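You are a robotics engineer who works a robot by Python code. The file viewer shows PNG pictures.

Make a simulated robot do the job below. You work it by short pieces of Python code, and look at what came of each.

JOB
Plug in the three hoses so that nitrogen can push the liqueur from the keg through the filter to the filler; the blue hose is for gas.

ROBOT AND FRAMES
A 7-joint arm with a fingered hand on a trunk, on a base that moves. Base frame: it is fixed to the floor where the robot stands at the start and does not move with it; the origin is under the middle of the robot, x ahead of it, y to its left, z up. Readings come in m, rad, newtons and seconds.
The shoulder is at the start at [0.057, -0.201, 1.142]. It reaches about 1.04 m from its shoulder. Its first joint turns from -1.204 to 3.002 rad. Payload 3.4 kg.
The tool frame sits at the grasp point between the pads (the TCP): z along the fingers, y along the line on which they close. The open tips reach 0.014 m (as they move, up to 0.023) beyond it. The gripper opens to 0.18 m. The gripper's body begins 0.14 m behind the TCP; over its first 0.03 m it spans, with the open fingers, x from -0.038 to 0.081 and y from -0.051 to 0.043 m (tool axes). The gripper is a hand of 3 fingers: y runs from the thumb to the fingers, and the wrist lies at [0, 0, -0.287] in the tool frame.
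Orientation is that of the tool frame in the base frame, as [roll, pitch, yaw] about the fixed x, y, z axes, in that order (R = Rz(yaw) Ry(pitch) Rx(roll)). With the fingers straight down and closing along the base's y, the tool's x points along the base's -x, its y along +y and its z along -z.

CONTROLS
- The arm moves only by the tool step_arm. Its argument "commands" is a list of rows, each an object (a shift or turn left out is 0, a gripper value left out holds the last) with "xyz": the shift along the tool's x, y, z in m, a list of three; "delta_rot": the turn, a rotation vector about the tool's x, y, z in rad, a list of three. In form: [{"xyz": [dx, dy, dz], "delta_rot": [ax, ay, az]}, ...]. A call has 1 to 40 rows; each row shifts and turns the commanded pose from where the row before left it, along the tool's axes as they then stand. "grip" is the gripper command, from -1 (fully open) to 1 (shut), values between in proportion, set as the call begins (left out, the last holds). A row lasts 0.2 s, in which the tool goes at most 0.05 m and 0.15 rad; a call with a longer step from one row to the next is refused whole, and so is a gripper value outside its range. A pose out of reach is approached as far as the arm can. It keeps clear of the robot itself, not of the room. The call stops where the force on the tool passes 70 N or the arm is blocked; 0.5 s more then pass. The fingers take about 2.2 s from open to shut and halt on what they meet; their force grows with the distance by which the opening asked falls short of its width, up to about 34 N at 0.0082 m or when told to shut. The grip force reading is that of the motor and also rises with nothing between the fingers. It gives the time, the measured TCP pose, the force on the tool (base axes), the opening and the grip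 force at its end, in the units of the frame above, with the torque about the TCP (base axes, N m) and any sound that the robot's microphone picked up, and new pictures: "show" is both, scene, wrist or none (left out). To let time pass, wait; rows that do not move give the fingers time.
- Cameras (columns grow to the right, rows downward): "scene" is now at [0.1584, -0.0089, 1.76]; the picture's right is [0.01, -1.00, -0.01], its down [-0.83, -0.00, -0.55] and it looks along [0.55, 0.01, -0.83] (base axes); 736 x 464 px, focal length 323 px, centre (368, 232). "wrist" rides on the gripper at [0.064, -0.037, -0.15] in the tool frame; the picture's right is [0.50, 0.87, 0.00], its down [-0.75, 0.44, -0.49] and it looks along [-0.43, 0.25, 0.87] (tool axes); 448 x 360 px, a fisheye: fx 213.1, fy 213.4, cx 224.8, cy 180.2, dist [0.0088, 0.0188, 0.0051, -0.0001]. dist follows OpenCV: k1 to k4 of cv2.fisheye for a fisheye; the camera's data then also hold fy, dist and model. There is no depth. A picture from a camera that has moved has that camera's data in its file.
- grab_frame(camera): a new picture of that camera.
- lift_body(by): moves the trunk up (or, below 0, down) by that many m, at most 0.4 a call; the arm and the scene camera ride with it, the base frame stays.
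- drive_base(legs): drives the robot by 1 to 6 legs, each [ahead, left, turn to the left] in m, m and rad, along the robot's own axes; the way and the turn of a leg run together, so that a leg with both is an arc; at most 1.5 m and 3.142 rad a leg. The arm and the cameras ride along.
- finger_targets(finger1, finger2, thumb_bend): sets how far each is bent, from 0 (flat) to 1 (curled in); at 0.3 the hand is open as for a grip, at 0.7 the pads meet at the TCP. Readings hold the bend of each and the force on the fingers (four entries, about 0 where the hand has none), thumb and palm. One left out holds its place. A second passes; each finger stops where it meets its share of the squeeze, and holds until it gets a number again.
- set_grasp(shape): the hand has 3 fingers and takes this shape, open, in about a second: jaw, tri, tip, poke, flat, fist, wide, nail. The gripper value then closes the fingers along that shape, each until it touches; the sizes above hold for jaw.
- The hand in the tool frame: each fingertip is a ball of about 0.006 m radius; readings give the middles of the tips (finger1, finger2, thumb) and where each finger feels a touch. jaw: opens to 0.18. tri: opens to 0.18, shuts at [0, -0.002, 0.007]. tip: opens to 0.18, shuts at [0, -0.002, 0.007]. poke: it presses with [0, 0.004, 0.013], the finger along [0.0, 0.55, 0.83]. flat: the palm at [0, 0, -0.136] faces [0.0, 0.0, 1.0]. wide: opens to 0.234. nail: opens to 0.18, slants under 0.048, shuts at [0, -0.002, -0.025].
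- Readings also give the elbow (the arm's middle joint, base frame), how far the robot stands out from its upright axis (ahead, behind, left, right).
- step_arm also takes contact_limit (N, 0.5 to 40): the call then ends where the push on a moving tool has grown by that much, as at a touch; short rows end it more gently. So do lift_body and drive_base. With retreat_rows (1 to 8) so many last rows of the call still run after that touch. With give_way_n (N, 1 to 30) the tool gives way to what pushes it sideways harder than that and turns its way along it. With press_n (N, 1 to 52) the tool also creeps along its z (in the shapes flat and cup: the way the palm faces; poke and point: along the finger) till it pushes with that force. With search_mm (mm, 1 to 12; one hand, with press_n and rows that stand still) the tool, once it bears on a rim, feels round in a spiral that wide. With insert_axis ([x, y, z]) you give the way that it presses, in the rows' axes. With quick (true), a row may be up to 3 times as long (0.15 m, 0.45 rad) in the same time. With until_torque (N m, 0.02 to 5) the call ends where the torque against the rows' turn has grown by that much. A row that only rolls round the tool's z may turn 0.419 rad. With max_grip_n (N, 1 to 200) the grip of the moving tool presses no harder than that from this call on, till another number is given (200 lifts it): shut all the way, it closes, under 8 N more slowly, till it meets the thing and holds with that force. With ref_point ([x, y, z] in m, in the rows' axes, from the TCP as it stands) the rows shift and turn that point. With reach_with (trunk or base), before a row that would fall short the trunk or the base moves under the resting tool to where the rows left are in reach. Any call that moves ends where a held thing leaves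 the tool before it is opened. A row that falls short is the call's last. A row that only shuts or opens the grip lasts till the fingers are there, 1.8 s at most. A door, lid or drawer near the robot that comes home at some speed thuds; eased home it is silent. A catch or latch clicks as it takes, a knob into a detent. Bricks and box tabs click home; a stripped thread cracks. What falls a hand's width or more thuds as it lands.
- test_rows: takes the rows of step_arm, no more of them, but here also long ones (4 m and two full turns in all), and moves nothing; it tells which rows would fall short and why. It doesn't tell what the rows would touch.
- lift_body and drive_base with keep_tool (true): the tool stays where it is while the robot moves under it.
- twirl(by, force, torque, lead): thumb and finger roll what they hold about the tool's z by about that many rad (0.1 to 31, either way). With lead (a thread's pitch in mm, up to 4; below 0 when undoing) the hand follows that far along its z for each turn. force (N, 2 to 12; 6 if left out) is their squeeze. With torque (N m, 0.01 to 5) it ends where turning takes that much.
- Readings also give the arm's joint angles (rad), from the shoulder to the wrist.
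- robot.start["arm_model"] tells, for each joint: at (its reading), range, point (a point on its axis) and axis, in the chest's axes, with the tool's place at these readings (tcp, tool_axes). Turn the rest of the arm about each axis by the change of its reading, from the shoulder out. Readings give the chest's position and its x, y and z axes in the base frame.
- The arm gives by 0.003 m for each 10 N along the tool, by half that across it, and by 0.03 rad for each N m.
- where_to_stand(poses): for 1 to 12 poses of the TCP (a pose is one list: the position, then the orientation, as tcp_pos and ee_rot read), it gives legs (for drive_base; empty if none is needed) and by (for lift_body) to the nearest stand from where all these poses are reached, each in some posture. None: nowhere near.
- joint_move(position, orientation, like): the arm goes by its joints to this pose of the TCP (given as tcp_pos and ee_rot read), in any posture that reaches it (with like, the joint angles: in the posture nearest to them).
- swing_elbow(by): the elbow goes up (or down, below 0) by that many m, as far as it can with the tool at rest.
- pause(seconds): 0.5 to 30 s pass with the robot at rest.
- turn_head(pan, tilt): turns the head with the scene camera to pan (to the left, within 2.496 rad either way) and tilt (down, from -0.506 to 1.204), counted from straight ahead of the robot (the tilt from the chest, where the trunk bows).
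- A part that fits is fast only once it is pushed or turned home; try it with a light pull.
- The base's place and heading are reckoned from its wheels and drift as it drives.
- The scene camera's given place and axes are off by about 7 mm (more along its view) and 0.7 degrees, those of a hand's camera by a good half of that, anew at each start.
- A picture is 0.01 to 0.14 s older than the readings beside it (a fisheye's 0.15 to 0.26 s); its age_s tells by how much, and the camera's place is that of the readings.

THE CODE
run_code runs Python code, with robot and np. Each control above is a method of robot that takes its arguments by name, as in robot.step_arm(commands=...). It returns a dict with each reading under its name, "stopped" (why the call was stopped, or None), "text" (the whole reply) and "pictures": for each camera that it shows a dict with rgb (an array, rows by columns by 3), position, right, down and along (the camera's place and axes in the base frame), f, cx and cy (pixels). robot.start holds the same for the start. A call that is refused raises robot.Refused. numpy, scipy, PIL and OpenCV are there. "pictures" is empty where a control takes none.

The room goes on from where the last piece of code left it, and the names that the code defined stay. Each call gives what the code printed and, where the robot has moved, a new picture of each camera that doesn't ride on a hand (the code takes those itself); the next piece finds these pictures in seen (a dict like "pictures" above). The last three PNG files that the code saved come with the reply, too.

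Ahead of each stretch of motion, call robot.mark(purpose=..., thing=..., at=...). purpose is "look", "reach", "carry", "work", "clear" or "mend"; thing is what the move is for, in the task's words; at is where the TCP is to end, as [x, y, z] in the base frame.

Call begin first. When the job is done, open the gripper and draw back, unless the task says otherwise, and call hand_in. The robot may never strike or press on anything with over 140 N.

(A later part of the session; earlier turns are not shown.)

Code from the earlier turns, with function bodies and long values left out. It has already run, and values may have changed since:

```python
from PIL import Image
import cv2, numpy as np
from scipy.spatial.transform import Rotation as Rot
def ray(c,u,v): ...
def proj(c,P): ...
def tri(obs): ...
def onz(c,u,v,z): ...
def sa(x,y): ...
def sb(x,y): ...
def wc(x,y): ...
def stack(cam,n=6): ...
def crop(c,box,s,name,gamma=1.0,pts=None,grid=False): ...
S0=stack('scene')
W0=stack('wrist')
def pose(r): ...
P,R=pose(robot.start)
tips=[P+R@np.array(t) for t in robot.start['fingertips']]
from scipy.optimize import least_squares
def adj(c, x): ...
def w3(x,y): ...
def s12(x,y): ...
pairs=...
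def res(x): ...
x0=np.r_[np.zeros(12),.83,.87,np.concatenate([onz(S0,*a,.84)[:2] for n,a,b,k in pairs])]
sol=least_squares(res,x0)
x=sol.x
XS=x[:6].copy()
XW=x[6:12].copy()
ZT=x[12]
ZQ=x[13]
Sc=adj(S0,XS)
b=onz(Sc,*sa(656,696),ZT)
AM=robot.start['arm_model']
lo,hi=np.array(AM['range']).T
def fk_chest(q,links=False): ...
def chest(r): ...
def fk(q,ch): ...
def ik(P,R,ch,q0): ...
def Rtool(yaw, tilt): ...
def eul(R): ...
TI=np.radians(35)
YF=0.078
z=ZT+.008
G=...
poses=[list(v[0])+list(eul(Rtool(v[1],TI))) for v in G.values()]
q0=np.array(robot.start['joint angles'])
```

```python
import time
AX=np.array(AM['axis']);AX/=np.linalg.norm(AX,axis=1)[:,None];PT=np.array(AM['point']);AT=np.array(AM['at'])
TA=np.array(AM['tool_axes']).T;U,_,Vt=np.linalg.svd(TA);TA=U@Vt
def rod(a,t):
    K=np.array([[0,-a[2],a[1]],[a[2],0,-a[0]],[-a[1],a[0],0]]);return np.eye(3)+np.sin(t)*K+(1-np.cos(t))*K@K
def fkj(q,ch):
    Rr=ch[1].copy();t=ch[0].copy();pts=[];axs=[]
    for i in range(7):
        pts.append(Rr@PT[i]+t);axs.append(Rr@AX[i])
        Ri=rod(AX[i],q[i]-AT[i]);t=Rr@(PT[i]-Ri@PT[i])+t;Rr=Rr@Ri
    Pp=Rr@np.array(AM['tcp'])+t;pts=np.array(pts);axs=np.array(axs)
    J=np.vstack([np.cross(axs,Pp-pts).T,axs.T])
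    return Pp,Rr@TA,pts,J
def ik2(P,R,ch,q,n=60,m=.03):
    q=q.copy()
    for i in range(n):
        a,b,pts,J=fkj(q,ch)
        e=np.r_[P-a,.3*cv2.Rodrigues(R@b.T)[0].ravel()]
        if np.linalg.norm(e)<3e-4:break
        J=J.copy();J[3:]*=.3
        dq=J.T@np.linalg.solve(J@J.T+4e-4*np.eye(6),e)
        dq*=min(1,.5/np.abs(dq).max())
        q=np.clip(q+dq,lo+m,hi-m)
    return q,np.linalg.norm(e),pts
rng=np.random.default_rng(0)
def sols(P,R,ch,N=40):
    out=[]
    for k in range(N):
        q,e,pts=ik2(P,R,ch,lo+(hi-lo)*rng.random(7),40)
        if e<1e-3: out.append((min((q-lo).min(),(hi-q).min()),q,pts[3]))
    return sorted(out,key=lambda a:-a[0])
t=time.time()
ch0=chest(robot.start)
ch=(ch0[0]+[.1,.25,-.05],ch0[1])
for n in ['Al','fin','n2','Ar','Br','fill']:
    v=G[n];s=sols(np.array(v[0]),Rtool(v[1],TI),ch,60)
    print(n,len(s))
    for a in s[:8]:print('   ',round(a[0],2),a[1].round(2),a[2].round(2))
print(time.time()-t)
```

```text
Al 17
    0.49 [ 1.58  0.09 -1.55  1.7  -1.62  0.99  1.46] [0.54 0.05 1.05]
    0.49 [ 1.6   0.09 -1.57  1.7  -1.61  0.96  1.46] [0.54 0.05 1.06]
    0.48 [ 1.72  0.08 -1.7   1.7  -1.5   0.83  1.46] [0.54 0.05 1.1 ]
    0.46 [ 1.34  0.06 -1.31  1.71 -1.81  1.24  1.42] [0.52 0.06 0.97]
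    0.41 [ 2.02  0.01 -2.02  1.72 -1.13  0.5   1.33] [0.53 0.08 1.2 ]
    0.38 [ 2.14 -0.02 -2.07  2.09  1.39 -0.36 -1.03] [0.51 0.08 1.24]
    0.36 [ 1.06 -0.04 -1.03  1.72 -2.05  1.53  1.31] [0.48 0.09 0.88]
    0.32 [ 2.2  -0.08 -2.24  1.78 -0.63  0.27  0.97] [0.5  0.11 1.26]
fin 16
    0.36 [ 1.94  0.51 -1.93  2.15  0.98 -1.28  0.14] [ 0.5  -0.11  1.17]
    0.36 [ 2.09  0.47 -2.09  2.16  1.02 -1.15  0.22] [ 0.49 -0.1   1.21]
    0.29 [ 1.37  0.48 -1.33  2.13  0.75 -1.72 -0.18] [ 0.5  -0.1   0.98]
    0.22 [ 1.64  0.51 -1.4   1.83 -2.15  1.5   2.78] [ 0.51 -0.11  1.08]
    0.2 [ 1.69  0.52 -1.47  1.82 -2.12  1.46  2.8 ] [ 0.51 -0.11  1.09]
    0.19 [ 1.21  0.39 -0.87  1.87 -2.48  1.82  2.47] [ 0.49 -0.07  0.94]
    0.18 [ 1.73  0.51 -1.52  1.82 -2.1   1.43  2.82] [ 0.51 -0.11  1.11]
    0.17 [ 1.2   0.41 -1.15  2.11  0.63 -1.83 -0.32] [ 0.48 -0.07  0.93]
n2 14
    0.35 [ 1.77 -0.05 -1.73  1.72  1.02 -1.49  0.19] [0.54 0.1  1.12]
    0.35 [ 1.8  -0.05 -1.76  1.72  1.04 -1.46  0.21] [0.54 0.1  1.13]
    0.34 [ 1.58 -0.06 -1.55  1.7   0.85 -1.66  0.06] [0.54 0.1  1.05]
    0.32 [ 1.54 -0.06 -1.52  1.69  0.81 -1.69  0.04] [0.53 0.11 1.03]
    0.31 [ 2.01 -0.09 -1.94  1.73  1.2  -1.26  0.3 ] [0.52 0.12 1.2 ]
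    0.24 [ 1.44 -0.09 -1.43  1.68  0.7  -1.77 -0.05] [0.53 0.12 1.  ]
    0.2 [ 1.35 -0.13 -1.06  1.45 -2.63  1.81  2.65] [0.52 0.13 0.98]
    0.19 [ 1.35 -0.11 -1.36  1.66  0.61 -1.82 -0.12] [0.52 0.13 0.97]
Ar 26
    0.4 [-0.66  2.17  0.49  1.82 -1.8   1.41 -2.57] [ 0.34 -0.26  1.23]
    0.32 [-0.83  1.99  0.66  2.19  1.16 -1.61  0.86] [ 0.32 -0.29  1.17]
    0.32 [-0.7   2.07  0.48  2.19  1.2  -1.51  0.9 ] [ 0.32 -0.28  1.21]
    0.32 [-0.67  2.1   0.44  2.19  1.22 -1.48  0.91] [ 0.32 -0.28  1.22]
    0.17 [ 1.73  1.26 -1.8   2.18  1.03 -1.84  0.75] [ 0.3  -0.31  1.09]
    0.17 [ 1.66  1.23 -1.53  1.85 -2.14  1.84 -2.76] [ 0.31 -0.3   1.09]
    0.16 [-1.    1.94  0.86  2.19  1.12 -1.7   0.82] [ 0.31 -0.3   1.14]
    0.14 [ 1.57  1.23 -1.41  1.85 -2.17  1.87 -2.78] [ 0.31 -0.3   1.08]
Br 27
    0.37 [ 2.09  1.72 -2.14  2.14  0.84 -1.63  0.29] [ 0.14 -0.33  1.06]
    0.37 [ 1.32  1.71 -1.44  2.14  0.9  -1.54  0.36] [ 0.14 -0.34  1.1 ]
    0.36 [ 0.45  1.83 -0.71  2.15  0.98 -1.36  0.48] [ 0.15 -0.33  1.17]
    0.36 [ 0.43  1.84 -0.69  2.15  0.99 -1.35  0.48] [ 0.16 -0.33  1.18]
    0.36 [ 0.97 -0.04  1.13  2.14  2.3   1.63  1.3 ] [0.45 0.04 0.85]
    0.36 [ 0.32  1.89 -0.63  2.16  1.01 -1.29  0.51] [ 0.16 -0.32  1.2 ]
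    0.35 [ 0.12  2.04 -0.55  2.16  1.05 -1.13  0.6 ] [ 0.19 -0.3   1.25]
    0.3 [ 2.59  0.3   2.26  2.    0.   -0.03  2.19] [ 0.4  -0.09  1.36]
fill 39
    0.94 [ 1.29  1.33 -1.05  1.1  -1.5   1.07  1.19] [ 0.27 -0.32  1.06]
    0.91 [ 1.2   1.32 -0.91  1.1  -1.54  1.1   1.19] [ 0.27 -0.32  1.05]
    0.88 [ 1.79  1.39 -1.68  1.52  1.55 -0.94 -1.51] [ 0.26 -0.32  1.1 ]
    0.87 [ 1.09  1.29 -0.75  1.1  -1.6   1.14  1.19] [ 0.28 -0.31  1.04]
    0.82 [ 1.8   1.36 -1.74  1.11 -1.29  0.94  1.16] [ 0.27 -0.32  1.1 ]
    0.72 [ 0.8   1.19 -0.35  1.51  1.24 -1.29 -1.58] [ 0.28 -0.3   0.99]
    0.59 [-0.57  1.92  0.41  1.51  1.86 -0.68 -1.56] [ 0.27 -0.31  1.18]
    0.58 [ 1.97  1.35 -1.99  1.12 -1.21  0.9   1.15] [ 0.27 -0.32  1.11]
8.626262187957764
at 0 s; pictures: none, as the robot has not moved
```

```python
def best_q(P,R,ch,q,it=25,ez=None):
    q,e,pts=ik2(P,R,ch,q,80)
    mid=(lo+hi)/2;half=(hi-lo)/2
    for i in range(it):
        a,b,pts,J=fkj(q,ch)
        n=np.linalg.svd(J)[2][-1]
        g=(1/(q-lo+.02)**2-1/(hi-q+.02)**2)
        s=np.clip(0.05*(g@n),-.1,.1)
        q,e,pts=ik2(P,R,ch,np.clip(q+n*s,lo+.03,hi-.03),10)
    return q,e,pts
def chat(bx,by,h,bz=0):
    Rz=Rot.from_euler('z',h).as_matrix();return (Rz@ch0[0]+[bx,by,bz],Rz@ch0[1])
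qf=np.array([1.8,.9,-1.8,2.0,1.0,-1.3,0.])
for st in [(.05,.2,0),(.1,.2,0),(.05,.15,.3),(.05,.2,.3),(0.08,.1,.4),(.0,.15,.4),(0.05,.15,.55)]:
    ch=chat(*st);print(st,'shoulder',fkj(qf,ch)[2][1].round(2))
    for n,v in G.items():
        q,e,pts=best_q(np.array(v[0]),Rtool(v[1],TI),ch,qf)
        print('  ',n.ljust(5),q.round(2),round(e,3),'m',round(min((q-lo).min(),(hi-q).min()),2),pts[3].round(2))
```

```text
(0.05, 0.2, 0) shoulder [0.11 0.   1.14]
   Al    [ 1.44 -0.01 -1.59  1.8   1.25 -1.01 -1.45] 0.0 m 0.4 [0.48 0.03 1.04]
   fin   [ 1.6   0.38 -1.69  1.89  0.82 -1.4  -0.04] 0.0 m 0.6 [ 0.47 -0.11  1.1 ]
   Ar    [ 1.82  1.03 -2.03  2.03  1.08 -1.7   0.89] 0.0 m 0.31 [ 0.33 -0.32  1.16]
   kout  [ 1.31  1.11 -1.3   1.95  0.94 -1.13 -0.72] 0.0 m 0.56 [ 0.29 -0.33  1.07]
   bl    [ 1.41  0.41 -1.56  2.2   1.26 -1.03 -1.51] 0.0 m 0.32 [ 0.46 -0.13  1.04]
   n2    [ 1.61 -0.21 -1.71  1.37  0.89 -1.42  0.02] 0.0 m 0.2 [0.48 0.11 1.11]
   br    [ 1.37  1.36 -1.52  1.94  0.86 -1.63  0.49] 0.0 m 0.38 [ 0.21 -0.37  1.11]
   kin   [ 1.35  0.99 -1.37  2.01  0.86 -1.22 -0.55] 0.0 m 0.5 [ 0.33 -0.3   1.07]
   Bl    [ 2.1   0.23 -2.36  2.41  0.63 -0.32 -0.6 ] 0.0 m 0.11 [ 0.46 -0.07  1.27]
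   fout  [ 1.53  0.57 -1.61  1.98  0.79 -1.38 -0.16] 0.0 m 0.54 [ 0.44 -0.18  1.09]
   Br    [ 1.11  1.51 -1.3   2.09  0.83 -1.59  0.49] 0.0 m 0.42 [ 0.16 -0.38  1.12]
   fill  [ 1.29  1.23 -1.17  1.47  1.35 -0.97 -1.41] 0.0 m 1.04 [ 0.25 -0.35  1.09]
(0.1, 0.2, 0) shoulder [0.16 0.   1.14]
   Al    [ 1.42 -0.01 -1.62  1.92  1.15 -1.03 -1.3 ] 0.0 m 0.39 [0.53 0.04 1.04]
   fin   [ 1.64  0.41 -1.75  2.05  0.82 -1.45  0.09] 0.0 m 0.47 [ 0.52 -0.12  1.12]
   Ar    [ 1.84  1.13 -2.07  2.2   1.05 -1.74  0.96] 0.0 m 0.27 [ 0.35 -0.34  1.15]
   kout  [ 1.26  1.22 -1.28  2.12  0.91 -1.13 -0.65] 0.0 m 0.39 [ 0.31 -0.35  1.08]
   bl    [ 1.39  0.41 -1.6   2.32  1.14 -1.05 -1.36] 0.0 m 0.19 [ 0.51 -0.12  1.03]
   n2    [ 1.64 -0.19 -1.74  1.53  0.91 -1.49  0.16] 0.0 m 0.22 [0.53 0.1  1.11]
   br    [ 1.19  1.48 -1.37  2.09  0.84 -1.63  0.53] 0.0 m 0.37 [ 0.22 -0.38  1.11]
   kin   [ 1.31  1.08 -1.36  2.18  0.82 -1.25 -0.48] 0.0 m 0.34 [ 0.35 -0.32  1.07]
   Bl    [ 2.21  0.09 -2.47  2.42  0.01 -0.28  0.09] 0.0 m 0.09 [ 0.51 -0.01  1.31]
   fout  [ 1.56  0.61 -1.66  2.14  0.77 -1.44 -0.04] 0.0 m 0.38 [ 0.49 -0.2   1.09]
   Br    [ 0.92  1.65 -1.2   2.22  0.82 -1.52  0.56] 0.0 m 0.29 [ 0.16 -0.39  1.15]
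   fill  [ 1.23  1.38 -1.17  1.65  1.35 -0.92 -1.34] 0.0 m 0.86 [ 0.25 -0.37  1.11]
(0.05, 0.15, 0.3) shoulder [ 0.16 -0.02  1.14]
   Al    [ 1.43  0.22 -1.56  1.87  1.15 -1.01 -1.28] 0.0 m 0.62 [0.53 0.04 1.04]
   fin   [ 1.62  0.65 -1.71  2.02  0.82 -1.48  0.12] 0.0 m 0.49 [ 0.53 -0.13  1.11]
   Ar    [ 1.78  1.41 -1.99  2.23  1.05 -1.82  1.  ] 0.0 m 0.19 [ 0.36 -0.35  1.14]
   kout  [ 1.13  1.5  -1.22  2.16  0.89 -1.06 -0.51] 0.0 m 0.35 [ 0.33 -0.37  1.12]
   bl    [ 1.36  0.63 -1.53  2.29  1.12 -1.04 -1.31] 0.0 m 0.23 [ 0.52 -0.12  1.04]
   n2    [ 1.66  0.05 -1.75  1.47  0.94 -1.47  0.17] 0.0 m 0.45 [0.53 0.1  1.12]
   br    [ 0.76  1.8  -1.12  2.16  0.96 -1.46  0.74] 0.0 m 0.35 [ 0.25 -0.4   1.2 ]
   kin   [ 1.2   1.34 -1.27  2.2   0.81 -1.23 -0.37] 0.0 m 0.31 [ 0.38 -0.34  1.09]
   Bl    [ 2.09  0.4  -2.42  2.46  0.47 -0.45 -0.36] 0.0 m 0.05 [ 0.53 -0.05  1.26]
   fout  [ 1.51  0.85 -1.6   2.13  0.77 -1.47 -0.01] 0.0 m 0.39 [ 0.5  -0.2   1.09]
   Br    [ 0.79  1.96 -1.28  2.29  0.9  -1.33  0.78] 0.0 m 0.22 [ 0.21 -0.39  1.24]
   fill  [ 1.12  1.72 -1.23  1.74  1.4  -0.74 -1.2 ] 0.0 m 0.77 [ 0.26 -0.4   1.17]
(0.05, 0.2, 0.3) shoulder [0.16 0.03 1.14]
   Al    [ 1.42  0.34 -1.55  2.01  1.13 -1.02 -1.27] 0.0 m 0.51 [0.54 0.04 1.04]
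   fin   [ 1.56  0.78 -1.66  2.11  0.78 -1.48  0.06] 0.0 m 0.41 [ 0.52 -0.12  1.1 ]
   Ar    [ 1.34  1.51 -1.54  2.19  0.97 -1.79  0.86] 0.0 m 0.21 [ 0.33 -0.32  1.12]
   kout  [ 1.1   1.59 -1.21  2.12  0.96 -0.96 -0.6 ] 0.0 m 0.4 [ 0.3  -0.34  1.14]
   bl    [ 1.33  0.77 -1.51  2.38  1.14 -1.03 -1.37] 0.0 m 0.13 [ 0.5  -0.13  1.04]
   n2    [ 1.68  0.18 -1.77  1.64  0.93 -1.47  0.21] 0.0 m 0.54 [0.54 0.1  1.13]
   br    [ 0.81  1.85 -1.2   2.07  0.96 -1.36  0.64] 0.0 m 0.44 [ 0.24 -0.35  1.21]
   kin   [ 1.14  1.45 -1.23  2.19  0.85 -1.12 -0.45] 0.0 m 0.32 [ 0.34 -0.31  1.11]
   Bl    [ 2.09  0.57 -2.47  2.48  0.48 -0.48 -0.51] 0.058 m 0.03 [ 0.52 -0.06  1.25]
   fout  [ 1.43  0.98 -1.52  2.18  0.75 -1.45 -0.09] 0.0 m 0.33 [ 0.48 -0.19  1.08]
   Br    [ 0.83  2.   -1.35  2.19  0.91 -1.23  0.68] 0.0 m 0.32 [ 0.19 -0.34  1.25]
   fill  [ 1.14  1.72 -1.24  1.61  1.54 -0.74 -1.4 ] 0.0 m 0.85 [ 0.26 -0.35  1.16]
(0.08, 0.1, 0.4) shoulder [ 0.21 -0.06  1.14]
   Al    [ 1.43  0.2  -1.56  1.84  1.08 -1.03 -1.17] 0.0 m 0.6 [0.57 0.04 1.04]
   fin   [ 1.68  0.65 -1.79  2.08  0.85 -1.52  0.27] 0.0 m 0.43 [ 0.59 -0.13  1.13]
   Ar    [ 1.82  1.5  -2.04  2.39  1.08 -1.89  1.16] 0.0 m 0.11 [ 0.41 -0.39  1.13]
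   kout  [ 1.05  1.63 -1.22  2.32  0.8  -1.08 -0.31] 0.0 m 0.19 [ 0.37 -0.41  1.15]
   bl    [ 1.37  0.6  -1.56  2.3   1.01 -1.05 -1.14] 0.0 m 0.21 [ 0.58 -0.11  1.03]
   n2    [ 1.68  0.04 -1.78  1.46  0.98 -1.49  0.26] 0.0 m 0.44 [0.56 0.1  1.13]
   br    [ 0.73  1.97 -1.22  2.35  0.96 -1.4   0.93] 0.0 m 0.16 [ 0.3  -0.42  1.25]
   kin   [ 1.14  1.42 -1.25  2.35  0.75 -1.29 -0.2 ] 0.0 m 0.16 [ 0.43 -0.38  1.1 ]
   Bl    [ 2.09  0.32 -2.4   2.44  0.4  -0.53 -0.15] 0.0 m 0.07 [ 0.57 -0.02  1.26]
   fout  [ 1.58  0.87 -1.69  2.21  0.78 -1.53  0.16] 0.0 m 0.3 [ 0.57 -0.21  1.11]
   Br    [ 1.35  2.07 -1.77  2.46  0.8  -1.54  0.78] 0.0 m 0.05 [ 0.21 -0.44  1.19]
   fill  [ 1.09  1.93 -1.34  1.97  1.27 -0.63 -0.97] 0.0 m 0.55 [ 0.28 -0.44  1.21]
(0.0, 0.15, 0.4) shoulder [ 0.13 -0.01  1.14]
   Al    [ 1.42  0.35 -1.51  1.82  1.21 -1.   -1.38] 0.0 m 0.69 [0.5  0.03 1.04]
   fin   [ 1.55  0.76 -1.62  1.94  0.8  -1.45  0.01] 0.0 m 0.55 [ 0.5  -0.12  1.1 ]
   Ar    [ 1.55  1.48 -1.73  2.11  1.03 -1.81  0.91] 0.0 m 0.2 [ 0.34 -0.34  1.13]
   kout  [ 1.11  1.56 -1.21  2.05  0.95 -1.   -0.55] 0.0 m 0.47 [ 0.31 -0.35  1.13]
   bl    [ 1.34  0.77 -1.45  2.23  1.21 -1.02 -1.42] 0.0 m 0.28 [ 0.49 -0.13  1.04]
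   n2    [ 1.62  0.17 -1.7   1.4   0.91 -1.44  0.08] 0.0 m 0.56 [0.5  0.11 1.11]
   br    [ 0.77  1.84 -1.16  2.05  1.01 -1.4   0.71] 0.0 m 0.46 [ 0.25 -0.37  1.21]
   kin   [ 1.17  1.41 -1.23  2.1   0.86 -1.16 -0.42] 0.0 m 0.42 [ 0.35 -0.32  1.11]
   Bl    [ 2.02  0.64 -2.34  2.45  0.75 -0.51 -0.73] 0.0 m 0.06 [ 0.5  -0.09  1.22]
   fout  [ 1.45  0.95 -1.51  2.04  0.77 -1.43 -0.1 ] 0.0 m 0.48 [ 0.47 -0.19  1.08]
   Br    [ 0.79  1.99 -1.3   2.19  0.96 -1.28  0.76] 0.0 m 0.33 [ 0.2  -0.38  1.25]
   fill  [ 1.13  1.73 -1.25  1.6   1.49 -0.73 -1.29] 0.0 m 0.84 [ 0.26 -0.37  1.17]
(0.05, 0.15, 0.55) shoulder [0.2  0.01 1.14]
   Al    [ 1.39  0.52 -1.51  2.04  1.06 -1.04 -1.15] 0.0 m 0.47 [0.57 0.04 1.04]
   fin   [ 1.54  0.99 -1.64  2.19  0.78 -1.54  0.16] 0.0 m 0.32 [ 0.56 -0.13  1.1 ]
   Ar    [ 0.48  1.91 -0.91  2.34  1.11 -1.51  1.11] 0.0 m 0.17 [ 0.38 -0.32  1.24]
   kout  [ 1.    1.93 -1.31  2.25  0.86 -0.79 -0.35] 0.0 m 0.26 [ 0.33 -0.35  1.22]
   bl    [ 1.47  0.95 -1.69  2.44  1.02 -0.91 -1.14] 0.0 m 0.08 [ 0.56 -0.12  1.08]
   n2    [ 1.71  0.38 -1.81  1.7   0.96 -1.5   0.31] 0.0 m 0.5 [0.58 0.1  1.14]
   br    [ 0.82  2.15 -1.47  2.21  0.98 -1.17  0.84] 0.0 m 0.3 [ 0.28 -0.34  1.28]
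   kin   [ 1.    1.77 -1.23  2.32  0.79 -1.01 -0.22] 0.0 m 0.2 [ 0.38 -0.33  1.18]
   Bl    [ 2.03  0.77 -2.45  2.48  0.48 -0.65 -0.47] 0.094 m 0.03 [ 0.58 -0.06  1.21]
   fout  [ 1.34  1.2  -1.43  2.28  0.73 -1.51  0.02] 0.0 m 0.23 [ 0.52 -0.2   1.09]
   Br    [ 0.79  2.27 -1.6   2.32  0.85 -1.04  0.89] 0.0 m 0.2 [ 0.25 -0.33  1.32]
   fill  [ 1.17  2.06 -1.48  1.78  1.56 -0.56 -1.28] 0.0 m 0.5 [ 0.28 -0.36  1.22]
at 0 s; pictures: none, as the robot has not moved
```

```python
ST=(0.02,.16,.3)
ch=chat(*ST)
for n,v in G.items():
    q,e,pts=best_q(np.array(v[0]),Rtool(v[1],TI),ch,qf)
    print('  ',n.ljust(5),q.round(2),round(e,3),'m',round(min((q-lo).min(),(hi-q).min()),2),pts[3].round(2),pts[5].round(2))
for Ph,yaw,ti in [([.58,-.19,1.0],-1.42,TI),([.56,-.19,1.02],-.9,TI),([.55,-.17,1.05],-.6,TI)]:
  for qs in (qf,np.array([.3,1.9,-.6,2.1,1.,-1.3,.6])):
    q,e,pts=ik2(np.array(Ph),Rtool(yaw,ti),ch,qs,100)
    print(Ph,yaw,q.round(2),round(e,4))
    for s in np.linspace(0,1,7):
        a,b,pts,J=fkj(q0+(q-q0)*s,ch);print('     ',a.round(2),'el',pts[3].round(2),'wr',pts[5].round(2))
# tops of the tall things
for n,uv,xx in [('kegtop',sa(890,270),.93),('fillhead',sa(1340,170),.86),('gaugeN2',sa(90,375),.79)]:
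    o,d=ray(Sc,*uv);print(n,o+d*(xx-o[0])/d[0])
```

```text
Al    [ 1.43  0.25 -1.53  1.83  1.2  -1.01 -1.37] 0.0 m 0.65 [0.5  0.03 1.04] [0.49 0.4  1.06]
   fin   [ 1.58  0.66 -1.66  1.95  0.81 -1.45  0.03] 0.0 m 0.56 [ 0.5  -0.12  1.1 ] [0.58 0.24 1.09]
   Ar    [ 1.75  1.38 -1.95  2.13  1.04 -1.79  0.93] 0.0 m 0.22 [ 0.34 -0.34  1.14] [ 0.59 -0.08  1.06]
   kout  [ 1.15  1.46 -1.21  2.06  0.93 -1.05 -0.58] 0.0 m 0.46 [ 0.31 -0.36  1.11] [ 0.6  -0.13  1.09]
   bl    [ 1.36  0.66 -1.49  2.24  1.2  -1.02 -1.41] 0.0 m 0.28 [ 0.49 -0.13  1.04] [0.48 0.24 1.06]
   n2    [ 1.63  0.07 -1.71  1.41  0.91 -1.44  0.09] 0.0 m 0.47 [0.5  0.11 1.11] [0.56 0.47 1.09]
   br    [ 0.83  1.73 -1.13  2.06  0.96 -1.49  0.66] 0.0 m 0.46 [ 0.24 -0.38  1.18] [ 0.56 -0.24  1.06]
   kin   [ 1.22  1.31 -1.26  2.11  0.84 -1.2  -0.44] 0.0 m 0.41 [ 0.35 -0.33  1.09] [ 0.6  -0.05  1.09]
   Bl    [ 2.05  0.5  -2.37  2.45  0.67 -0.45 -0.62] 0.0 m 0.07 [ 0.5  -0.07  1.24] [0.39 0.22 1.06]
   fout  [ 1.49  0.85 -1.56  2.05  0.78 -1.43 -0.09] 0.0 m 0.47 [ 0.47 -0.19  1.09] [0.58 0.16 1.09]
   Br    [ 0.78  1.9  -1.22  2.2   0.94 -1.35  0.72] 0.0 m 0.32 [ 0.2  -0.39  1.23] [ 0.5  -0.26  1.06]
   fill  [ 1.14  1.63 -1.2   1.61  1.43 -0.79 -1.28] 0.0 m 0.9 [ 0.26 -0.38  1.15] [ 0.62 -0.37  1.09]
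[0.58, -0.19, 1.0] -1.42 [ 2.66  1.24 -2.43  2.28  1.51 -1.98  1.  ] 0.0003
      [ 0.46 -0.08  1.19] el [ 0.21 -0.31  1.38] wr [ 0.46 -0.08  1.48]
      [0.52 0.02 1.26] el [ 0.17 -0.37  1.3 ] wr [ 0.45 -0.19  1.44]
      [0.62 0.   1.38] el [ 0.18 -0.39  1.22] wr [ 0.47 -0.24  1.37]
      [ 0.75 -0.08  1.37] el [ 0.22 -0.39  1.16] wr [ 0.51 -0.22  1.31]
      [ 0.82 -0.08  1.2 ] el [ 0.28 -0.37  1.15] wr [ 0.55 -0.16  1.27]
      [ 0.75 -0.08  1.03] el [ 0.33 -0.35  1.18] wr [ 0.57 -0.07  1.25]
      [ 0.58 -0.19  1.  ] el [ 0.34 -0.32  1.25] wr [ 0.56 -0.03  1.24]
[0.58, -0.19, 1.0] -1.42 [-0.25  2.05  0.41  2.28  1.58 -1.8   1.  ] 0.0
      [ 0.46 -0.08  1.19] el [ 0.21 -0.31  1.38] wr [ 0.46 -0.08  1.48]
      [0.5  0.11 1.23] el [ 0.23 -0.31  1.37] wr [ 0.47 -0.06  1.46]
      [0.58 0.21 1.34] el [ 0.25 -0.31  1.36] wr [ 0.49 -0.05  1.44]
      [0.71 0.18 1.38] el [ 0.27 -0.31  1.35] wr [ 0.52 -0.04  1.4 ]
      [0.8  0.06 1.28] el [ 0.29 -0.31  1.34] wr [ 0.54 -0.04  1.36]
      [ 0.76 -0.08  1.1 ] el [ 0.31 -0.31  1.32] wr [ 0.56 -0.03  1.3 ]
      [ 0.58 -0.19  1.  ] el [ 0.33 -0.31  1.31] wr [ 0.56 -0.03  1.24]
[0.56, -0.19, 1.02] -0.9 [ 2.2   1.55 -1.77  2.48  1.28 -1.98  0.45] 0.0335
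      [ 0.46 -0.08  1.19] el [ 0.21 -0.31  1.38] wr [ 0.46 -0.08  1.48]
      [0.51 0.04 1.25] el [ 0.17 -0.35  1.32] wr [ 0.44 -0.15  1.45]
      [0.58 0.04 1.39] el [ 0.16 -0.38  1.26] wr [ 0.43 -0.2   1.41]
      [ 0.68 -0.06  1.44] el [ 0.17 -0.39  1.2 ] wr [ 0.44 -0.21  1.36]
      [ 0.75 -0.14  1.31] el [ 0.2  -0.39  1.16] wr [ 0.46 -0.19  1.32]
      [ 0.72 -0.15  1.13] el [ 0.25 -0.38  1.15] wr [ 0.48 -0.14  1.29]
      [ 0.58 -0.18  1.02] el [ 0.28 -0.37  1.16] wr [ 0.47 -0.07  1.26]
[0.56, -0.19, 1.02] -0.9 [ 0.34  2.08 -0.12  2.48  1.42 -1.53  0.55] 0.0289
      [ 0.46 -0.08  1.19] el [ 0.21 -0.31  1.38] wr [ 0.46 -0.08  1.48]
      [0.49 0.09 1.22] el [ 0.21 -0.32  1.37] wr [ 0.46 -0.07  1.46]
      [0.54 0.18 1.32] el [ 0.21 -0.32  1.36] wr [ 0.46 -0.07  1.44]
      [0.64 0.16 1.37] el [ 0.22 -0.33  1.35] wr [ 0.47 -0.07  1.41]
      [0.73 0.05 1.31] el [ 0.22 -0.33  1.35] wr [ 0.48 -0.07  1.37]
      [ 0.72 -0.09  1.16] el [ 0.22 -0.33  1.34] wr [ 0.48 -0.07  1.32]
      [ 0.57 -0.2   1.03] el [ 0.23 -0.34  1.33] wr [ 0.47 -0.07  1.27]
[0.55, -0.17, 1.05] -0.6 [ 2.17  1.63 -1.58  2.48  1.35 -1.98  0.15] 0.0548
      [ 0.46 -0.08  1.19] el [ 0.21 -0.31  1.38] wr [ 0.46 -0.08  1.48]
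      [0.51 0.05 1.26] el [ 0.17 -0.35  1.33] wr [ 0.43 -0.14  1.46]
      [0.57 0.05 1.42] el [ 0.15 -0.38  1.27] wr [ 0.41 -0.19  1.43]
      [ 0.65 -0.07  1.48] el [ 0.16 -0.39  1.21] wr [ 0.42 -0.22  1.39]
      [ 0.72 -0.17  1.37] el [ 0.18 -0.4   1.17] wr [ 0.43 -0.21  1.35]
      [ 0.7  -0.19  1.18] el [ 0.22 -0.39  1.15] wr [ 0.45 -0.17  1.32]
      [ 0.57 -0.2   1.05] el [ 0.25 -0.38  1.15] wr [ 0.45 -0.11  1.3 ]
[0.55, -0.17, 1.05] -0.6 [ 0.57  2.29 -0.28  2.48  1.48 -1.22  0.24] 0.0774
      [ 0.46 -0.08  1.19] el [ 0.21 -0.31  1.38] wr [ 0.46 -0.08  1.48]
      [0.47 0.08 1.22] el [ 0.2  -0.31  1.38] wr [ 0.45 -0.07  1.47]
      [0.51 0.17 1.31] el [ 0.19 -0.31  1.38] wr [ 0.45 -0.07  1.46]
      [0.6  0.16 1.38] el [ 0.18 -0.31  1.38] wr [ 0.45 -0.08  1.44]
      [0.69 0.06 1.36] el [ 0.17 -0.32  1.38] wr [ 0.45 -0.08  1.41]
      [ 0.71 -0.08  1.23] el [ 0.16 -0.32  1.38] wr [ 0.45 -0.1   1.37]
      [ 0.59 -0.21  1.09] el [ 0.15 -0.32  1.38] wr [ 0.44 -0.11  1.32]
kegtop [ 0.93   -0.0624  1.135 ]
fillhead [ 0.86   -0.3304  1.2643]
gaugeN2 [0.79   0.4701 1.1664]
at 0 s; pictures: none, as the robot has not moved
```

```python
qn=np.array([1.5,.9,-1.4,1.7,-1.9,1.3,2.0])
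def Rt2(yaw,tilt,az=0): return Rtool(yaw,tilt)@Rot.from_euler('z',az).as_matrix()
for st,az in [((.02,.16,.3),0),((.02,.16,.3),-np.pi/3),((.08,.2,.3),-np.pi/3),((.05,.25,.3),0),((.05,.25,.3),-np.pi/3)]:
    ch=chat(*st);print(st,az)
    for n,v in G.items():
        q,e,pts=best_q(np.array(v[0]),Rt2(v[1],TI,az),ch,qn,15)
        print('  ',n.ljust(5),q.round(2),round(e,3),'m',round(min((q-lo).min(),(hi-q).min()),2),pts[3].round(2))
```

```text
(0.02, 0.16, 0.3) 0
   Al    [ 1.47  0.22 -1.5   1.44 -1.66  0.96  1.34] 0.0 m 0.62 [0.51 0.05 1.06]
   fin   [ 1.35  0.61 -1.13  1.67 -2.39  1.58  2.68] 0.0 m 0.32 [ 0.5  -0.11  1.04]
   Ar    [ 0.44  0.89  0.06  1.94 -2.83  1.98  2.97] 0.136 m 0.03 [ 0.32 -0.27  0.92]
   kout  [ 1.23  1.43 -1.12  1.71 -1.95  1.04  2.15] 0.0 m 0.8 [ 0.32 -0.35  1.12]
   bl    [ 1.38  0.63 -1.43  1.86 -1.68  1.    1.31] 0.0 m 0.65 [ 0.49 -0.11  1.05]
   n2    [ 1.5   0.03 -1.25  1.11 -2.47  1.53  2.76] 0.0 m 0.24 [0.49 0.12 1.08]
   br    [ 2.94  2.04 -2.54  1.8  -2.62  1.91  2.97] 0.028 m 0.03 [ 0.21 -0.36  0.99]
   kin   [ 1.28  1.29 -1.13  1.79 -2.08  1.17  2.33] 0.0 m 0.67 [ 0.36 -0.32  1.1 ]
   Bl    [ 1.36  0.65 -1.44  2.14 -1.84  1.04  1.58] 0.0 m 0.38 [ 0.49 -0.12  1.04]
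   fout  [ 1.32  0.8  -1.1   1.76 -2.33  1.51  2.62] 0.0 m 0.38 [ 0.47 -0.18  1.05]
   Br    [ 2.77  2.16 -2.29  1.95 -2.64  1.93  2.92] 0.0 m 0.08 [ 0.16 -0.35  0.96]
   fill  [ 1.09  1.6  -1.15  1.21 -1.35  0.8   1.34] 0.0 m 0.97 [ 0.27 -0.38  1.14]
(0.02, 0.16, 0.3) -1.0471975511965976
   Al    [ 1.5   0.22 -1.54  1.44 -1.63  0.93  0.3 ] 0.0 m 0.62 [0.51 0.05 1.07]
   fin   [ 1.73  0.63 -1.65  1.64 -2.13  1.33  1.84] 0.0 m 0.68 [ 0.51 -0.11  1.15]
   Ar    [ 1.76  1.35 -1.79  1.79 -2.1   1.76  2.68] 0.0 m 0.24 [ 0.35 -0.33  1.14]
   kout  [ 1.29  1.43 -1.19  1.71 -1.95  1.03  1.11] 0.0 m 0.8 [ 0.32 -0.35  1.12]
   bl    [ 1.42  0.64 -1.48  1.86 -1.66  0.97  0.27] 0.0 m 0.65 [ 0.5  -0.11  1.06]
   n2    [ 1.74  0.02 -1.69  1.06 -2.07  1.32  1.87] 0.0 m 0.43 [0.49 0.12 1.16]
   br    [ 1.05  1.69 -1.12  1.73 -2.13  1.52  2.37] 0.0 m 0.49 [ 0.24 -0.38  1.16]
   kin   [ 1.39  1.3  -1.26  1.78 -2.06  1.15  1.3 ] 0.0 m 0.73 [ 0.36 -0.32  1.11]
   Bl    [ 1.41  0.65 -1.5   2.13 -1.83  0.99  0.55] 0.0 m 0.38 [ 0.49 -0.12  1.05]
   fout  [ 1.67  0.83 -1.56  1.74 -2.16  1.32  1.73] 0.0 m 0.69 [ 0.48 -0.18  1.13]
   Br    [ 0.96  1.85 -1.15  1.87 -2.08  1.4   2.42] 0.0 m 0.58 [ 0.2  -0.39  1.2 ]
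   fill  [ 1.14  1.6  -1.2   1.21 -1.36  0.81  0.29] 0.0 m 0.97 [ 0.27 -0.38  1.14]
(0.08, 0.2, 0.3) -1.0471975511965976
   Al    [ 1.49  0.3  -1.55  1.7  -1.76  0.95  0.52] 0.0 m 0.71 [0.57 0.05 1.07]
   fin   [ 1.74  0.75 -1.66  1.89 -2.16  1.4   1.96] 0.0 m 0.61 [ 0.55 -0.11  1.15]
   Ar    [ 1.3   1.54 -1.31  1.96 -2.15  1.78  2.64] 0.0 m 0.22 [ 0.35 -0.33  1.13]
   kout  [ 1.19  1.63 -1.16  1.87 -1.89  0.94  1.1 ] 0.0 m 0.65 [ 0.32 -0.34  1.15]
   bl    [ 1.4   0.73 -1.48  2.09 -1.76  0.98  0.43] 0.0 m 0.42 [ 0.54 -0.11  1.05]
   n2    [ 1.8   0.13 -1.74  1.38 -2.06  1.39  2.08] 0.0 m 0.54 [0.57 0.12 1.18]
   br    [ 0.95  1.88 -1.17  1.82 -2.06  1.35  2.39] 0.0 m 0.61 [ 0.25 -0.35  1.21]
   kin   [ 1.28  1.49 -1.19  1.96 -2.04  1.1   1.32] 0.0 m 0.55 [ 0.36 -0.32  1.13]
   Bl    [ 1.39  0.7  -1.51  2.35 -1.95  1.04  0.73] 0.0 m 0.16 [ 0.55 -0.1   1.05]
   fout  [ 1.64  0.98 -1.53  1.98 -2.18  1.38  1.8 ] 0.0 m 0.53 [ 0.51 -0.19  1.13]
   Br    [ 0.99  2.03 -1.29  1.94 -2.07  1.24  2.4 ] 0.0 m 0.54 [ 0.2  -0.35  1.24]
   fill  [ 1.1   1.77 -1.31  1.32 -1.16  0.7   0.15] 0.0 m 0.8 [ 0.28 -0.35  1.17]
(0.05, 0.25, 0.3) 0
   Al    [ 1.43  0.45 -1.47  1.76 -1.74  0.99  1.45] 0.0 m 0.75 [0.54 0.05 1.05]
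   fin   [ 1.24  0.84 -1.02  1.9  -2.35  1.58  2.65] 0.0 m 0.35 [ 0.49 -0.1   1.04]
   Ar    [ 0.93  1.57 -0.94  1.82 -2.16  1.69  2.97] 0.172 m 0.03 [ 0.31 -0.28  1.14]
   kout  [ 1.12  1.64 -1.12  1.7  -1.77  0.87  1.95] 0.0 m 0.82 [ 0.29 -0.29  1.15]
   bl    [ 1.3   0.88 -1.37  2.09 -1.68  1.01  1.29] 0.0 m 0.42 [ 0.48 -0.11  1.04]
   n2    [ 1.36  0.26 -1.13  1.52 -2.53  1.7   2.78] 0.0 m 0.22 [0.53 0.12 1.03]
   br    [ 2.71  2.06 -2.24  1.7  -2.58  1.76  2.86] 0.0 m 0.14 [ 0.2  -0.28  1.  ]
   kin   [ 1.18  1.52 -1.11  1.82 -1.94  1.01  2.19] 0.0 m 0.69 [ 0.32 -0.28  1.13]
   Bl    [ 1.27  0.91 -1.4   2.36 -1.84  1.03  1.54] 0.0 m 0.15 [ 0.48 -0.12  1.04]
   fout  [ 1.22  1.05 -1.02  1.94 -2.26  1.45  2.58] 0.0 m 0.43 [ 0.45 -0.17  1.06]
   Br    [ 2.43  2.15 -2.02  1.81 -2.51  1.7   2.85] 0.0 m 0.15 [ 0.14 -0.28  1.01]
   fill  [ 1.07  1.66 -1.26  1.05 -1.04  0.78  1.  ] 0.0 m 0.9 [ 0.28 -0.29  1.15]
(0.05, 0.25, 0.3) -1.0471975511965976
   Al    [ 1.47  0.45 -1.52  1.76 -1.72  0.95  0.41] 0.0 m 0.75 [0.54 0.05 1.06]
   fin   [ 1.67  0.88 -1.57  1.87 -2.17  1.36  1.8 ] 0.0 m 0.64 [ 0.5  -0.11  1.14]
   Ar    [ 1.21  1.57 -1.22  1.82 -2.16  1.69  2.5 ] 0.0 m 0.32 [ 0.31 -0.28  1.14]
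   kout  [ 1.17  1.63 -1.17  1.7  -1.77  0.87  0.9 ] 0.0 m 0.82 [ 0.29 -0.29  1.15]
   bl    [ 1.34  0.89 -1.43  2.09 -1.66  0.98  0.24] 0.0 m 0.42 [ 0.49 -0.11  1.05]
   n2    [ 1.79  0.27 -1.73  1.46 -2.08  1.37  2.02] 0.0 m 0.64 [0.55 0.12 1.17]
   br    [ 0.96  1.84 -1.17  1.63 -2.04  1.29  2.24] 0.0 m 0.72 [ 0.23 -0.3   1.2 ]
   kin   [ 1.25  1.52 -1.17  1.82 -1.94  1.01  1.14] 0.0 m 0.69 [ 0.32 -0.28  1.13]
   Bl    [ 1.33  0.91 -1.46  2.36 -1.84  0.99  0.5 ] 0.0 m 0.15 [ 0.48 -0.12  1.05]
   fout  [ 1.55  1.09 -1.43  1.93 -2.17  1.32  1.64] 0.0 m 0.59 [ 0.46 -0.18  1.12]
   Br    [ 0.96  1.98 -1.27  1.75 -2.02  1.16  2.26] 0.0 m 0.58 [ 0.19 -0.3   1.23]
   fill  [ 1.11  1.66 -1.29  1.05 -1.05  0.79 -0.04] 0.0 m 0.91 [ 0.28 -0.29  1.15]
at 0 s; pictures: none, as the robot has not moved
```

```python
ST=(0.04,.19,.3);ch=chat(*ST)
for n,v in G.items():
    q,e,pts=best_q(np.array(v[0]),Rt2(v[1],TI,np.pi),ch,np.array([1.5,.9,-1.4,1.7,-1.9,1.3,-.7]),15)
    print('  ',n.ljust(5),q.round(2),round(e,3),'m',round(min((q-lo).min(),(hi-q).min()),2),pts[3].round(2))
th=.3;V=np.array([[np.sin(th),-(1-np.cos(th))],[1-np.cos(th),np.sin(th)]])/th
v=np.linalg.solve(V,[.04,.19]);print(v)
robot.mark(purpose='reach',thing='stand from which the hoses and all ports are reached',at=[.483,-.056,1.187])
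r=robot.drive_base(legs=[[float(v[0]),float(v[1]),th]])
print(r['text'])
```

```text
Al    [ 1.48  0.29 -1.53  1.58 -1.69  0.95 -1.72] 0.0 m 0.7 [0.53 0.05 1.06]
   fin   [ 1.75  0.71 -1.67  1.75 -2.14  1.34 -0.22] 0.0 m 0.67 [ 0.52 -0.11  1.16]
   Ar    [ 1.65  1.45 -1.66  1.84 -2.13  1.76  0.53] 0.0 m 0.24 [ 0.34 -0.32  1.14]
   kout  [ 1.21  1.53 -1.14  1.75 -1.9   0.98 -1.03] 0.0 m 0.76 [ 0.31 -0.34  1.13]
   bl    [ 1.39  0.72 -1.45  1.97 -1.69  0.98 -1.79] 0.0 m 0.54 [ 0.51 -0.11  1.05]
   n2    [ 1.78  0.11 -1.74  1.23 -2.04  1.33 -0.13] 0.0 m 0.51 [0.52 0.12 1.17]
   br    [ 0.88  1.78 -1.04  1.73 -2.08  1.41  0.27] 0.0 m 0.6 [ 0.24 -0.36  1.19]
   kin   [ 1.31  1.39 -1.2   1.84 -2.03  1.11 -0.82] 0.0 m 0.68 [ 0.35 -0.31  1.12]
   Bl    [ 1.39  0.72 -1.49  2.24 -1.86  1.01 -1.51] 0.0 m 0.27 [ 0.5  -0.12  1.05]
   fout  [ 1.66  0.93 -1.55  1.84 -2.16  1.32 -0.36] 0.0 m 0.67 [ 0.48 -0.18  1.13]
   Br    [ 0.81  1.95 -1.11  1.86 -2.03  1.25  0.32] 0.0 m 0.62 [ 0.2  -0.35  1.24]
   fill  [ 1.1   1.66 -1.23  1.2  -1.24  0.77 -1.91] 0.0 m 0.91 [ 0.27 -0.35  1.15]
[0.0682 0.1826]
t: 2.2
tcp_pos: [0.4831, -0.0445, 1.1857]
ee_rot: [3.141, -0.003, -2.831]
force: [-0.4, 0.1, 0.2]
torque: [-0.06, 0.02, 0.05]
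finger_gap: 0.18
gripper_force: 0.0
shape: jaw
bend: [0.3, 0.3, 0.3]
finger forces: [0.1, 0.1, 0.0, 0.0, 0.0, 0.1]
fingertips: [[0.0829, 0.048, 0.0072], [-0.0824, 0.0473, 0.0078], [0.0004, -0.0966, 0.0072]]
joint angles: [0.33, 2.201, 0.22, 1.806, -0.846, 1.801, 1.897]
elbow: [0.2289, -0.2761, 1.3765]
trunk travel left (down, up): [-0.25, 0.292]
robot x, y, heading: [0.0379, 0.1963, 0.308]
stands out: [0.444, 0.268, 0.263, 0.597]
chest position: [0.0752, 0.2023, 1.144]
chest axes: [[0.9447, 0.303, -0.1255], [-0.3048, 0.9524, 0.005], [0.121, 0.0335, 0.9921]]
head pan, tilt: [0.007, 0.981]
at 2 s; pictures: scene
```

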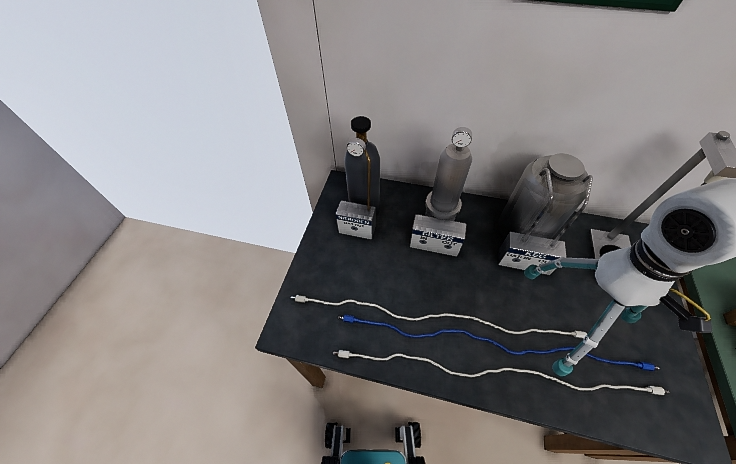

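```python
cur=r
S1=stack('scene',4);W1=stack('wrist',4)
def mkrows(P0,R0,wps,vmax=.035,wmax=.12,ease=True):
    """smooth path through waypoints [(P,R),...]; returns rows"""
    Ps=[P0]+[np.array(w[0],float) for w in wps];Rs=[R0]+[w[1] for w in wps]
    seg=[max(np.linalg.norm(Ps[i+1]-Ps[i])/vmax,np.linalg.norm(Rot.from_matrix(Rs[i].T@Rs[i+1]).as_rotvec())/wmax,1e-6) for i in range(len(wps))]
    T=np.r_[0,np.cumsum(seg)]
    def at(t):
        t=min(max(t,0),T[-1]);i=min(np.searchsorted(T,t,side='right')-1,len(seg)-1);s=(t-T[i])/seg[i]
        return Ps[i]+(Ps[i+1]-Ps[i])*s,Rs[i]@Rot.from_rotvec(Rot.from_matrix(Rs[i].T@Rs[i+1]).as_rotvec()*s).as_matrix()
    n=int(np.ceil(T[-1]-1e-6));n=max(n,1)
    w=np.ones(n)
    if ease and n>=3: w=np.r_[.5,np.ones(n-1),.5]
    ts=np.cumsum(w)/w.sum()*T[-1]
    path=[at(t) for t in ts]
    if len(wps)>1 and len(path)>3:   # round the corners
        pp=np.array([P0]+[a[0] for a in path]);pp[1:-1]=.25*pp[:-2]+.5*pp[1:-1]+.25*pp[2:]
        path=[(pp[i+1],a[1]) for i,a in enumerate(path)]
    rows=[];Pc,Rc=P0,R0
    for Pn,Rn in path:
        rows.append({'xyz':[float(a) for a in Rc.T@(Pn-Pc)],'delta_rot':[float(a) for a in Rot.from_matrix(Rc.T@Rn).as_rotvec()]});Pc,Rc=Pn,Rn
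    return rows
def RT(yaw,tilt=None): return Rt2(yaw,TI if tilt is None else tilt,np.pi)
def brief(r):
    for k in ['stopped','t','tcp_pos','ee_rot','force','torque','finger_gap','gripper_force','bend','finger forces','fingertips','joint angles','elbow']:print(k,r.get(k))
    for k in r:
        if k not in robot.start and k!='taken':print(k,r[k])
def go(wps,vmax=.035,wmax=.12,**kw):
    global cur
    P0,R0=pose(cur);rows=mkrows(P0,R0,wps,vmax,wmax)
    cur=robot.step_arm(commands=rows,**kw);return cur
def dry(wps,vmax=.035,wmax=.12):
    P0,R0=pose(cur);rows=mkrows(P0,R0,wps,vmax,wmax);print(len(rows),robot.test_rows(commands=rows)['text'])
dry([([.59,-.225,.93],RT(-1.42))])
crop(W1,(0,0,448,360),3,'b.png',0.7,[proj(adj(W1,XW),v[0]) for v in G.values()])
crop(S1,(280,180,700,410),3.5,'a.png',0.8,[proj(adj(S1,XS),v[0]) for v in G.values()])
```

```text
14 every row is in reach
fingertips at the last pose, as now bent (base frame): [[0.552, -0.303, 0.974], [0.532, -0.169, 0.879], [0.685, -0.214, 0.927]]
at 2 s; pictures: scene, b.png, a.png
```

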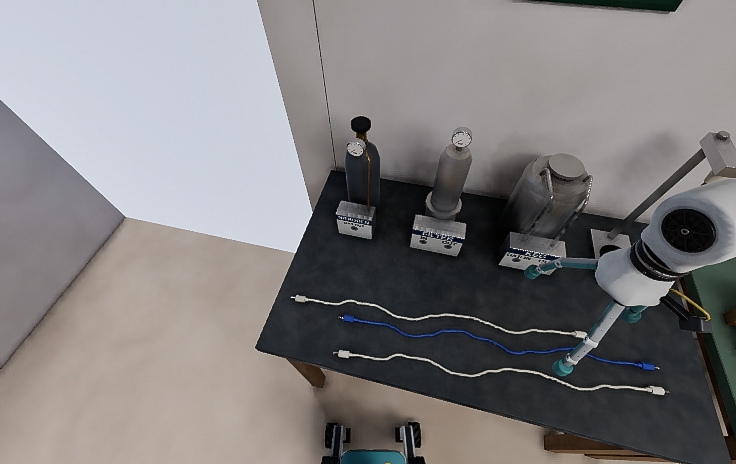

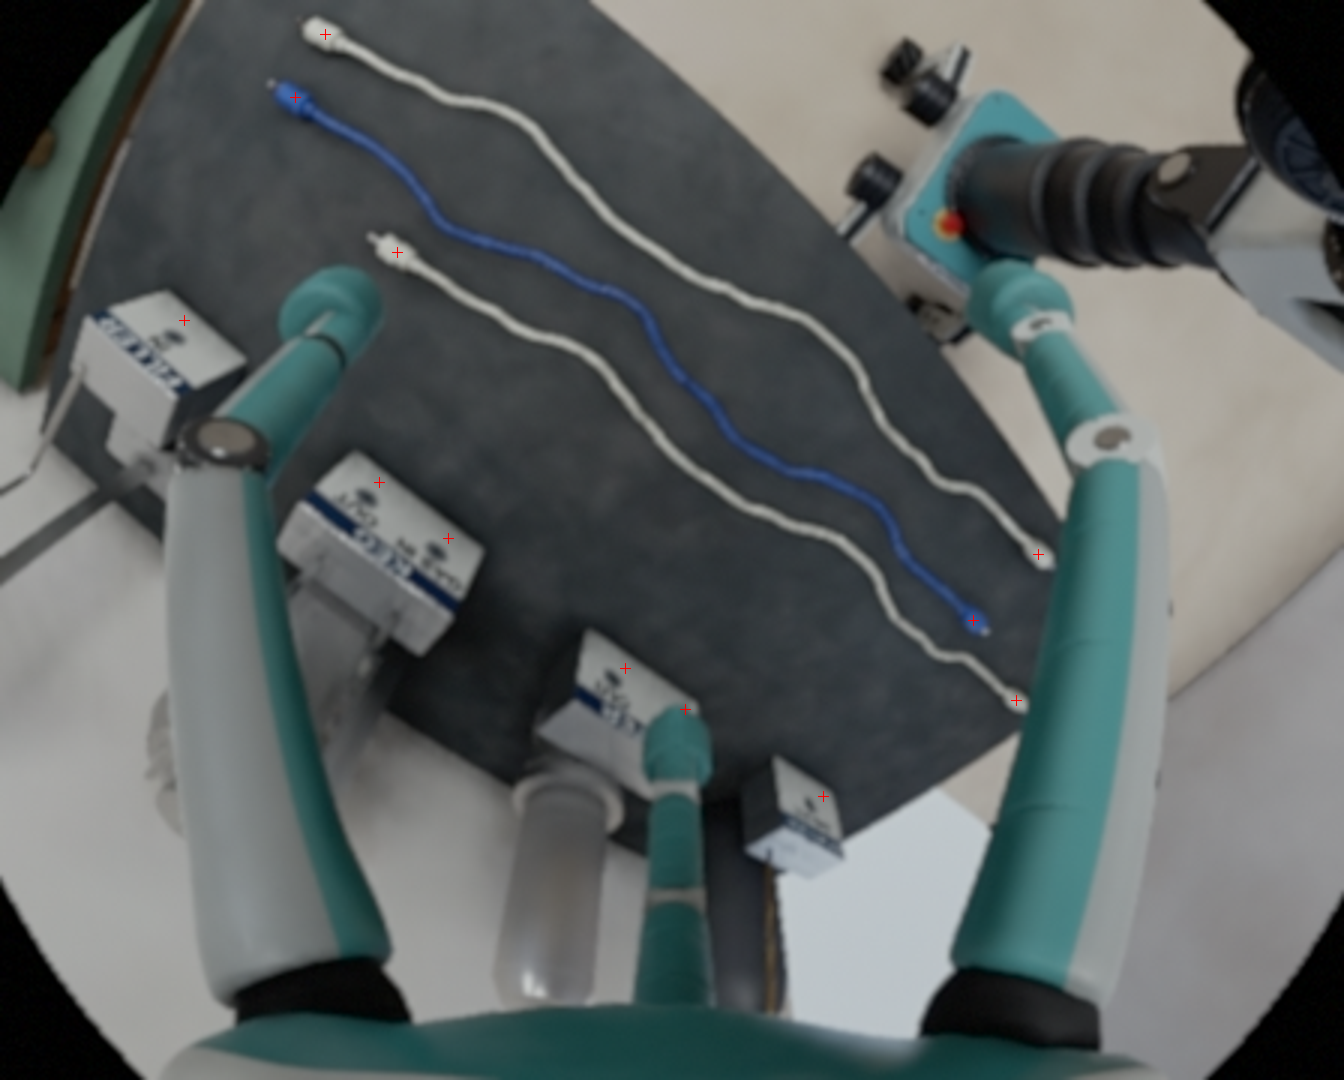

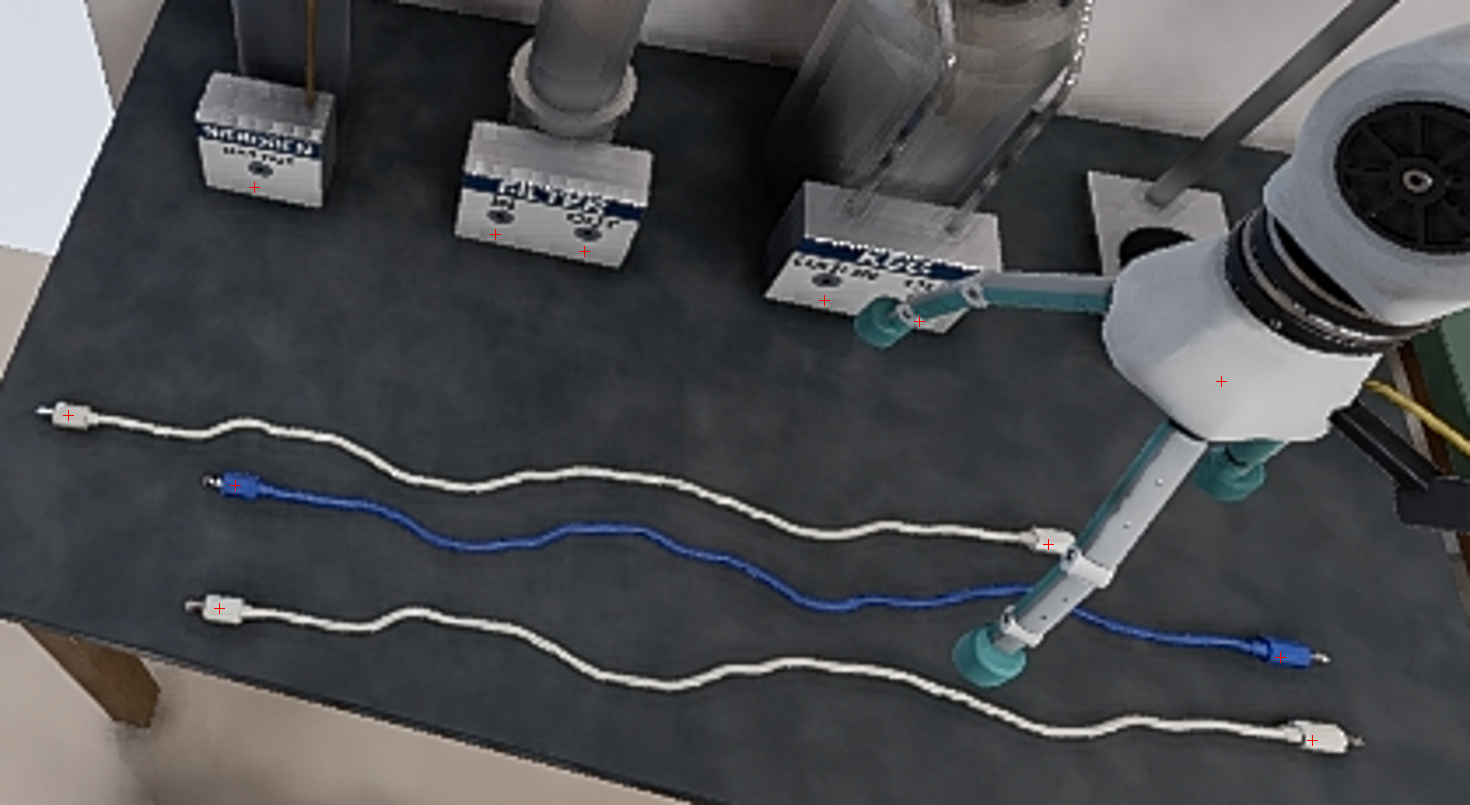

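```python
robot.mark(purpose='reach',thing='right plug of the far white hose',at=[.616,-.241,.825])
go([([.604,-.222,.915],RT(-1.42))],grip=0.5)
brief(cur)
S2=stack('scene',4);W2=stack('wrist',6)
def tipsw(r):
    P,R=pose(r);return [P+R@np.array(t) for t in r['fingertips']]
R2=cur
crop(W2,(0,0,448,360),3,'b.png',0.7,[proj(adj(W2,XW),t) for t in tipsw(cur)])
crop(S2,(500,200,736,400),5,'a.png',0.8,[proj(adj(S2,XS),t) for t in tipsw(cur)])
```

```text
stopped None
t 6.2
tcp_pos [0.6035, -0.221, 0.9176]
ee_rot [3.141, -0.614, -1.422]
force [0.1, -0.5, -0.1]
torque [0.02, 0.0, 0.0]
finger_gap 0.0426
gripper_force 0.0
bend [0.6, 0.6, 0.61]
finger forces [0.1, 0.0, 0.1, 0.0, 0.0, 0.1]
fingertips [[0.0254, 0.0143, 0.0074], [-0.0251, 0.0139, 0.0076], [0.0, -0.0285, 0.008]]
joint angles [-0.183, 2.112, 0.044, 1.906, -1.681, 1.485, 0.641]
elbow [0.3429, -0.2648, 1.3194]
joints allow a turn about the tool's z of [2.443, -3.491]
at 6 s; pictures: scene, b.png, a.png
```

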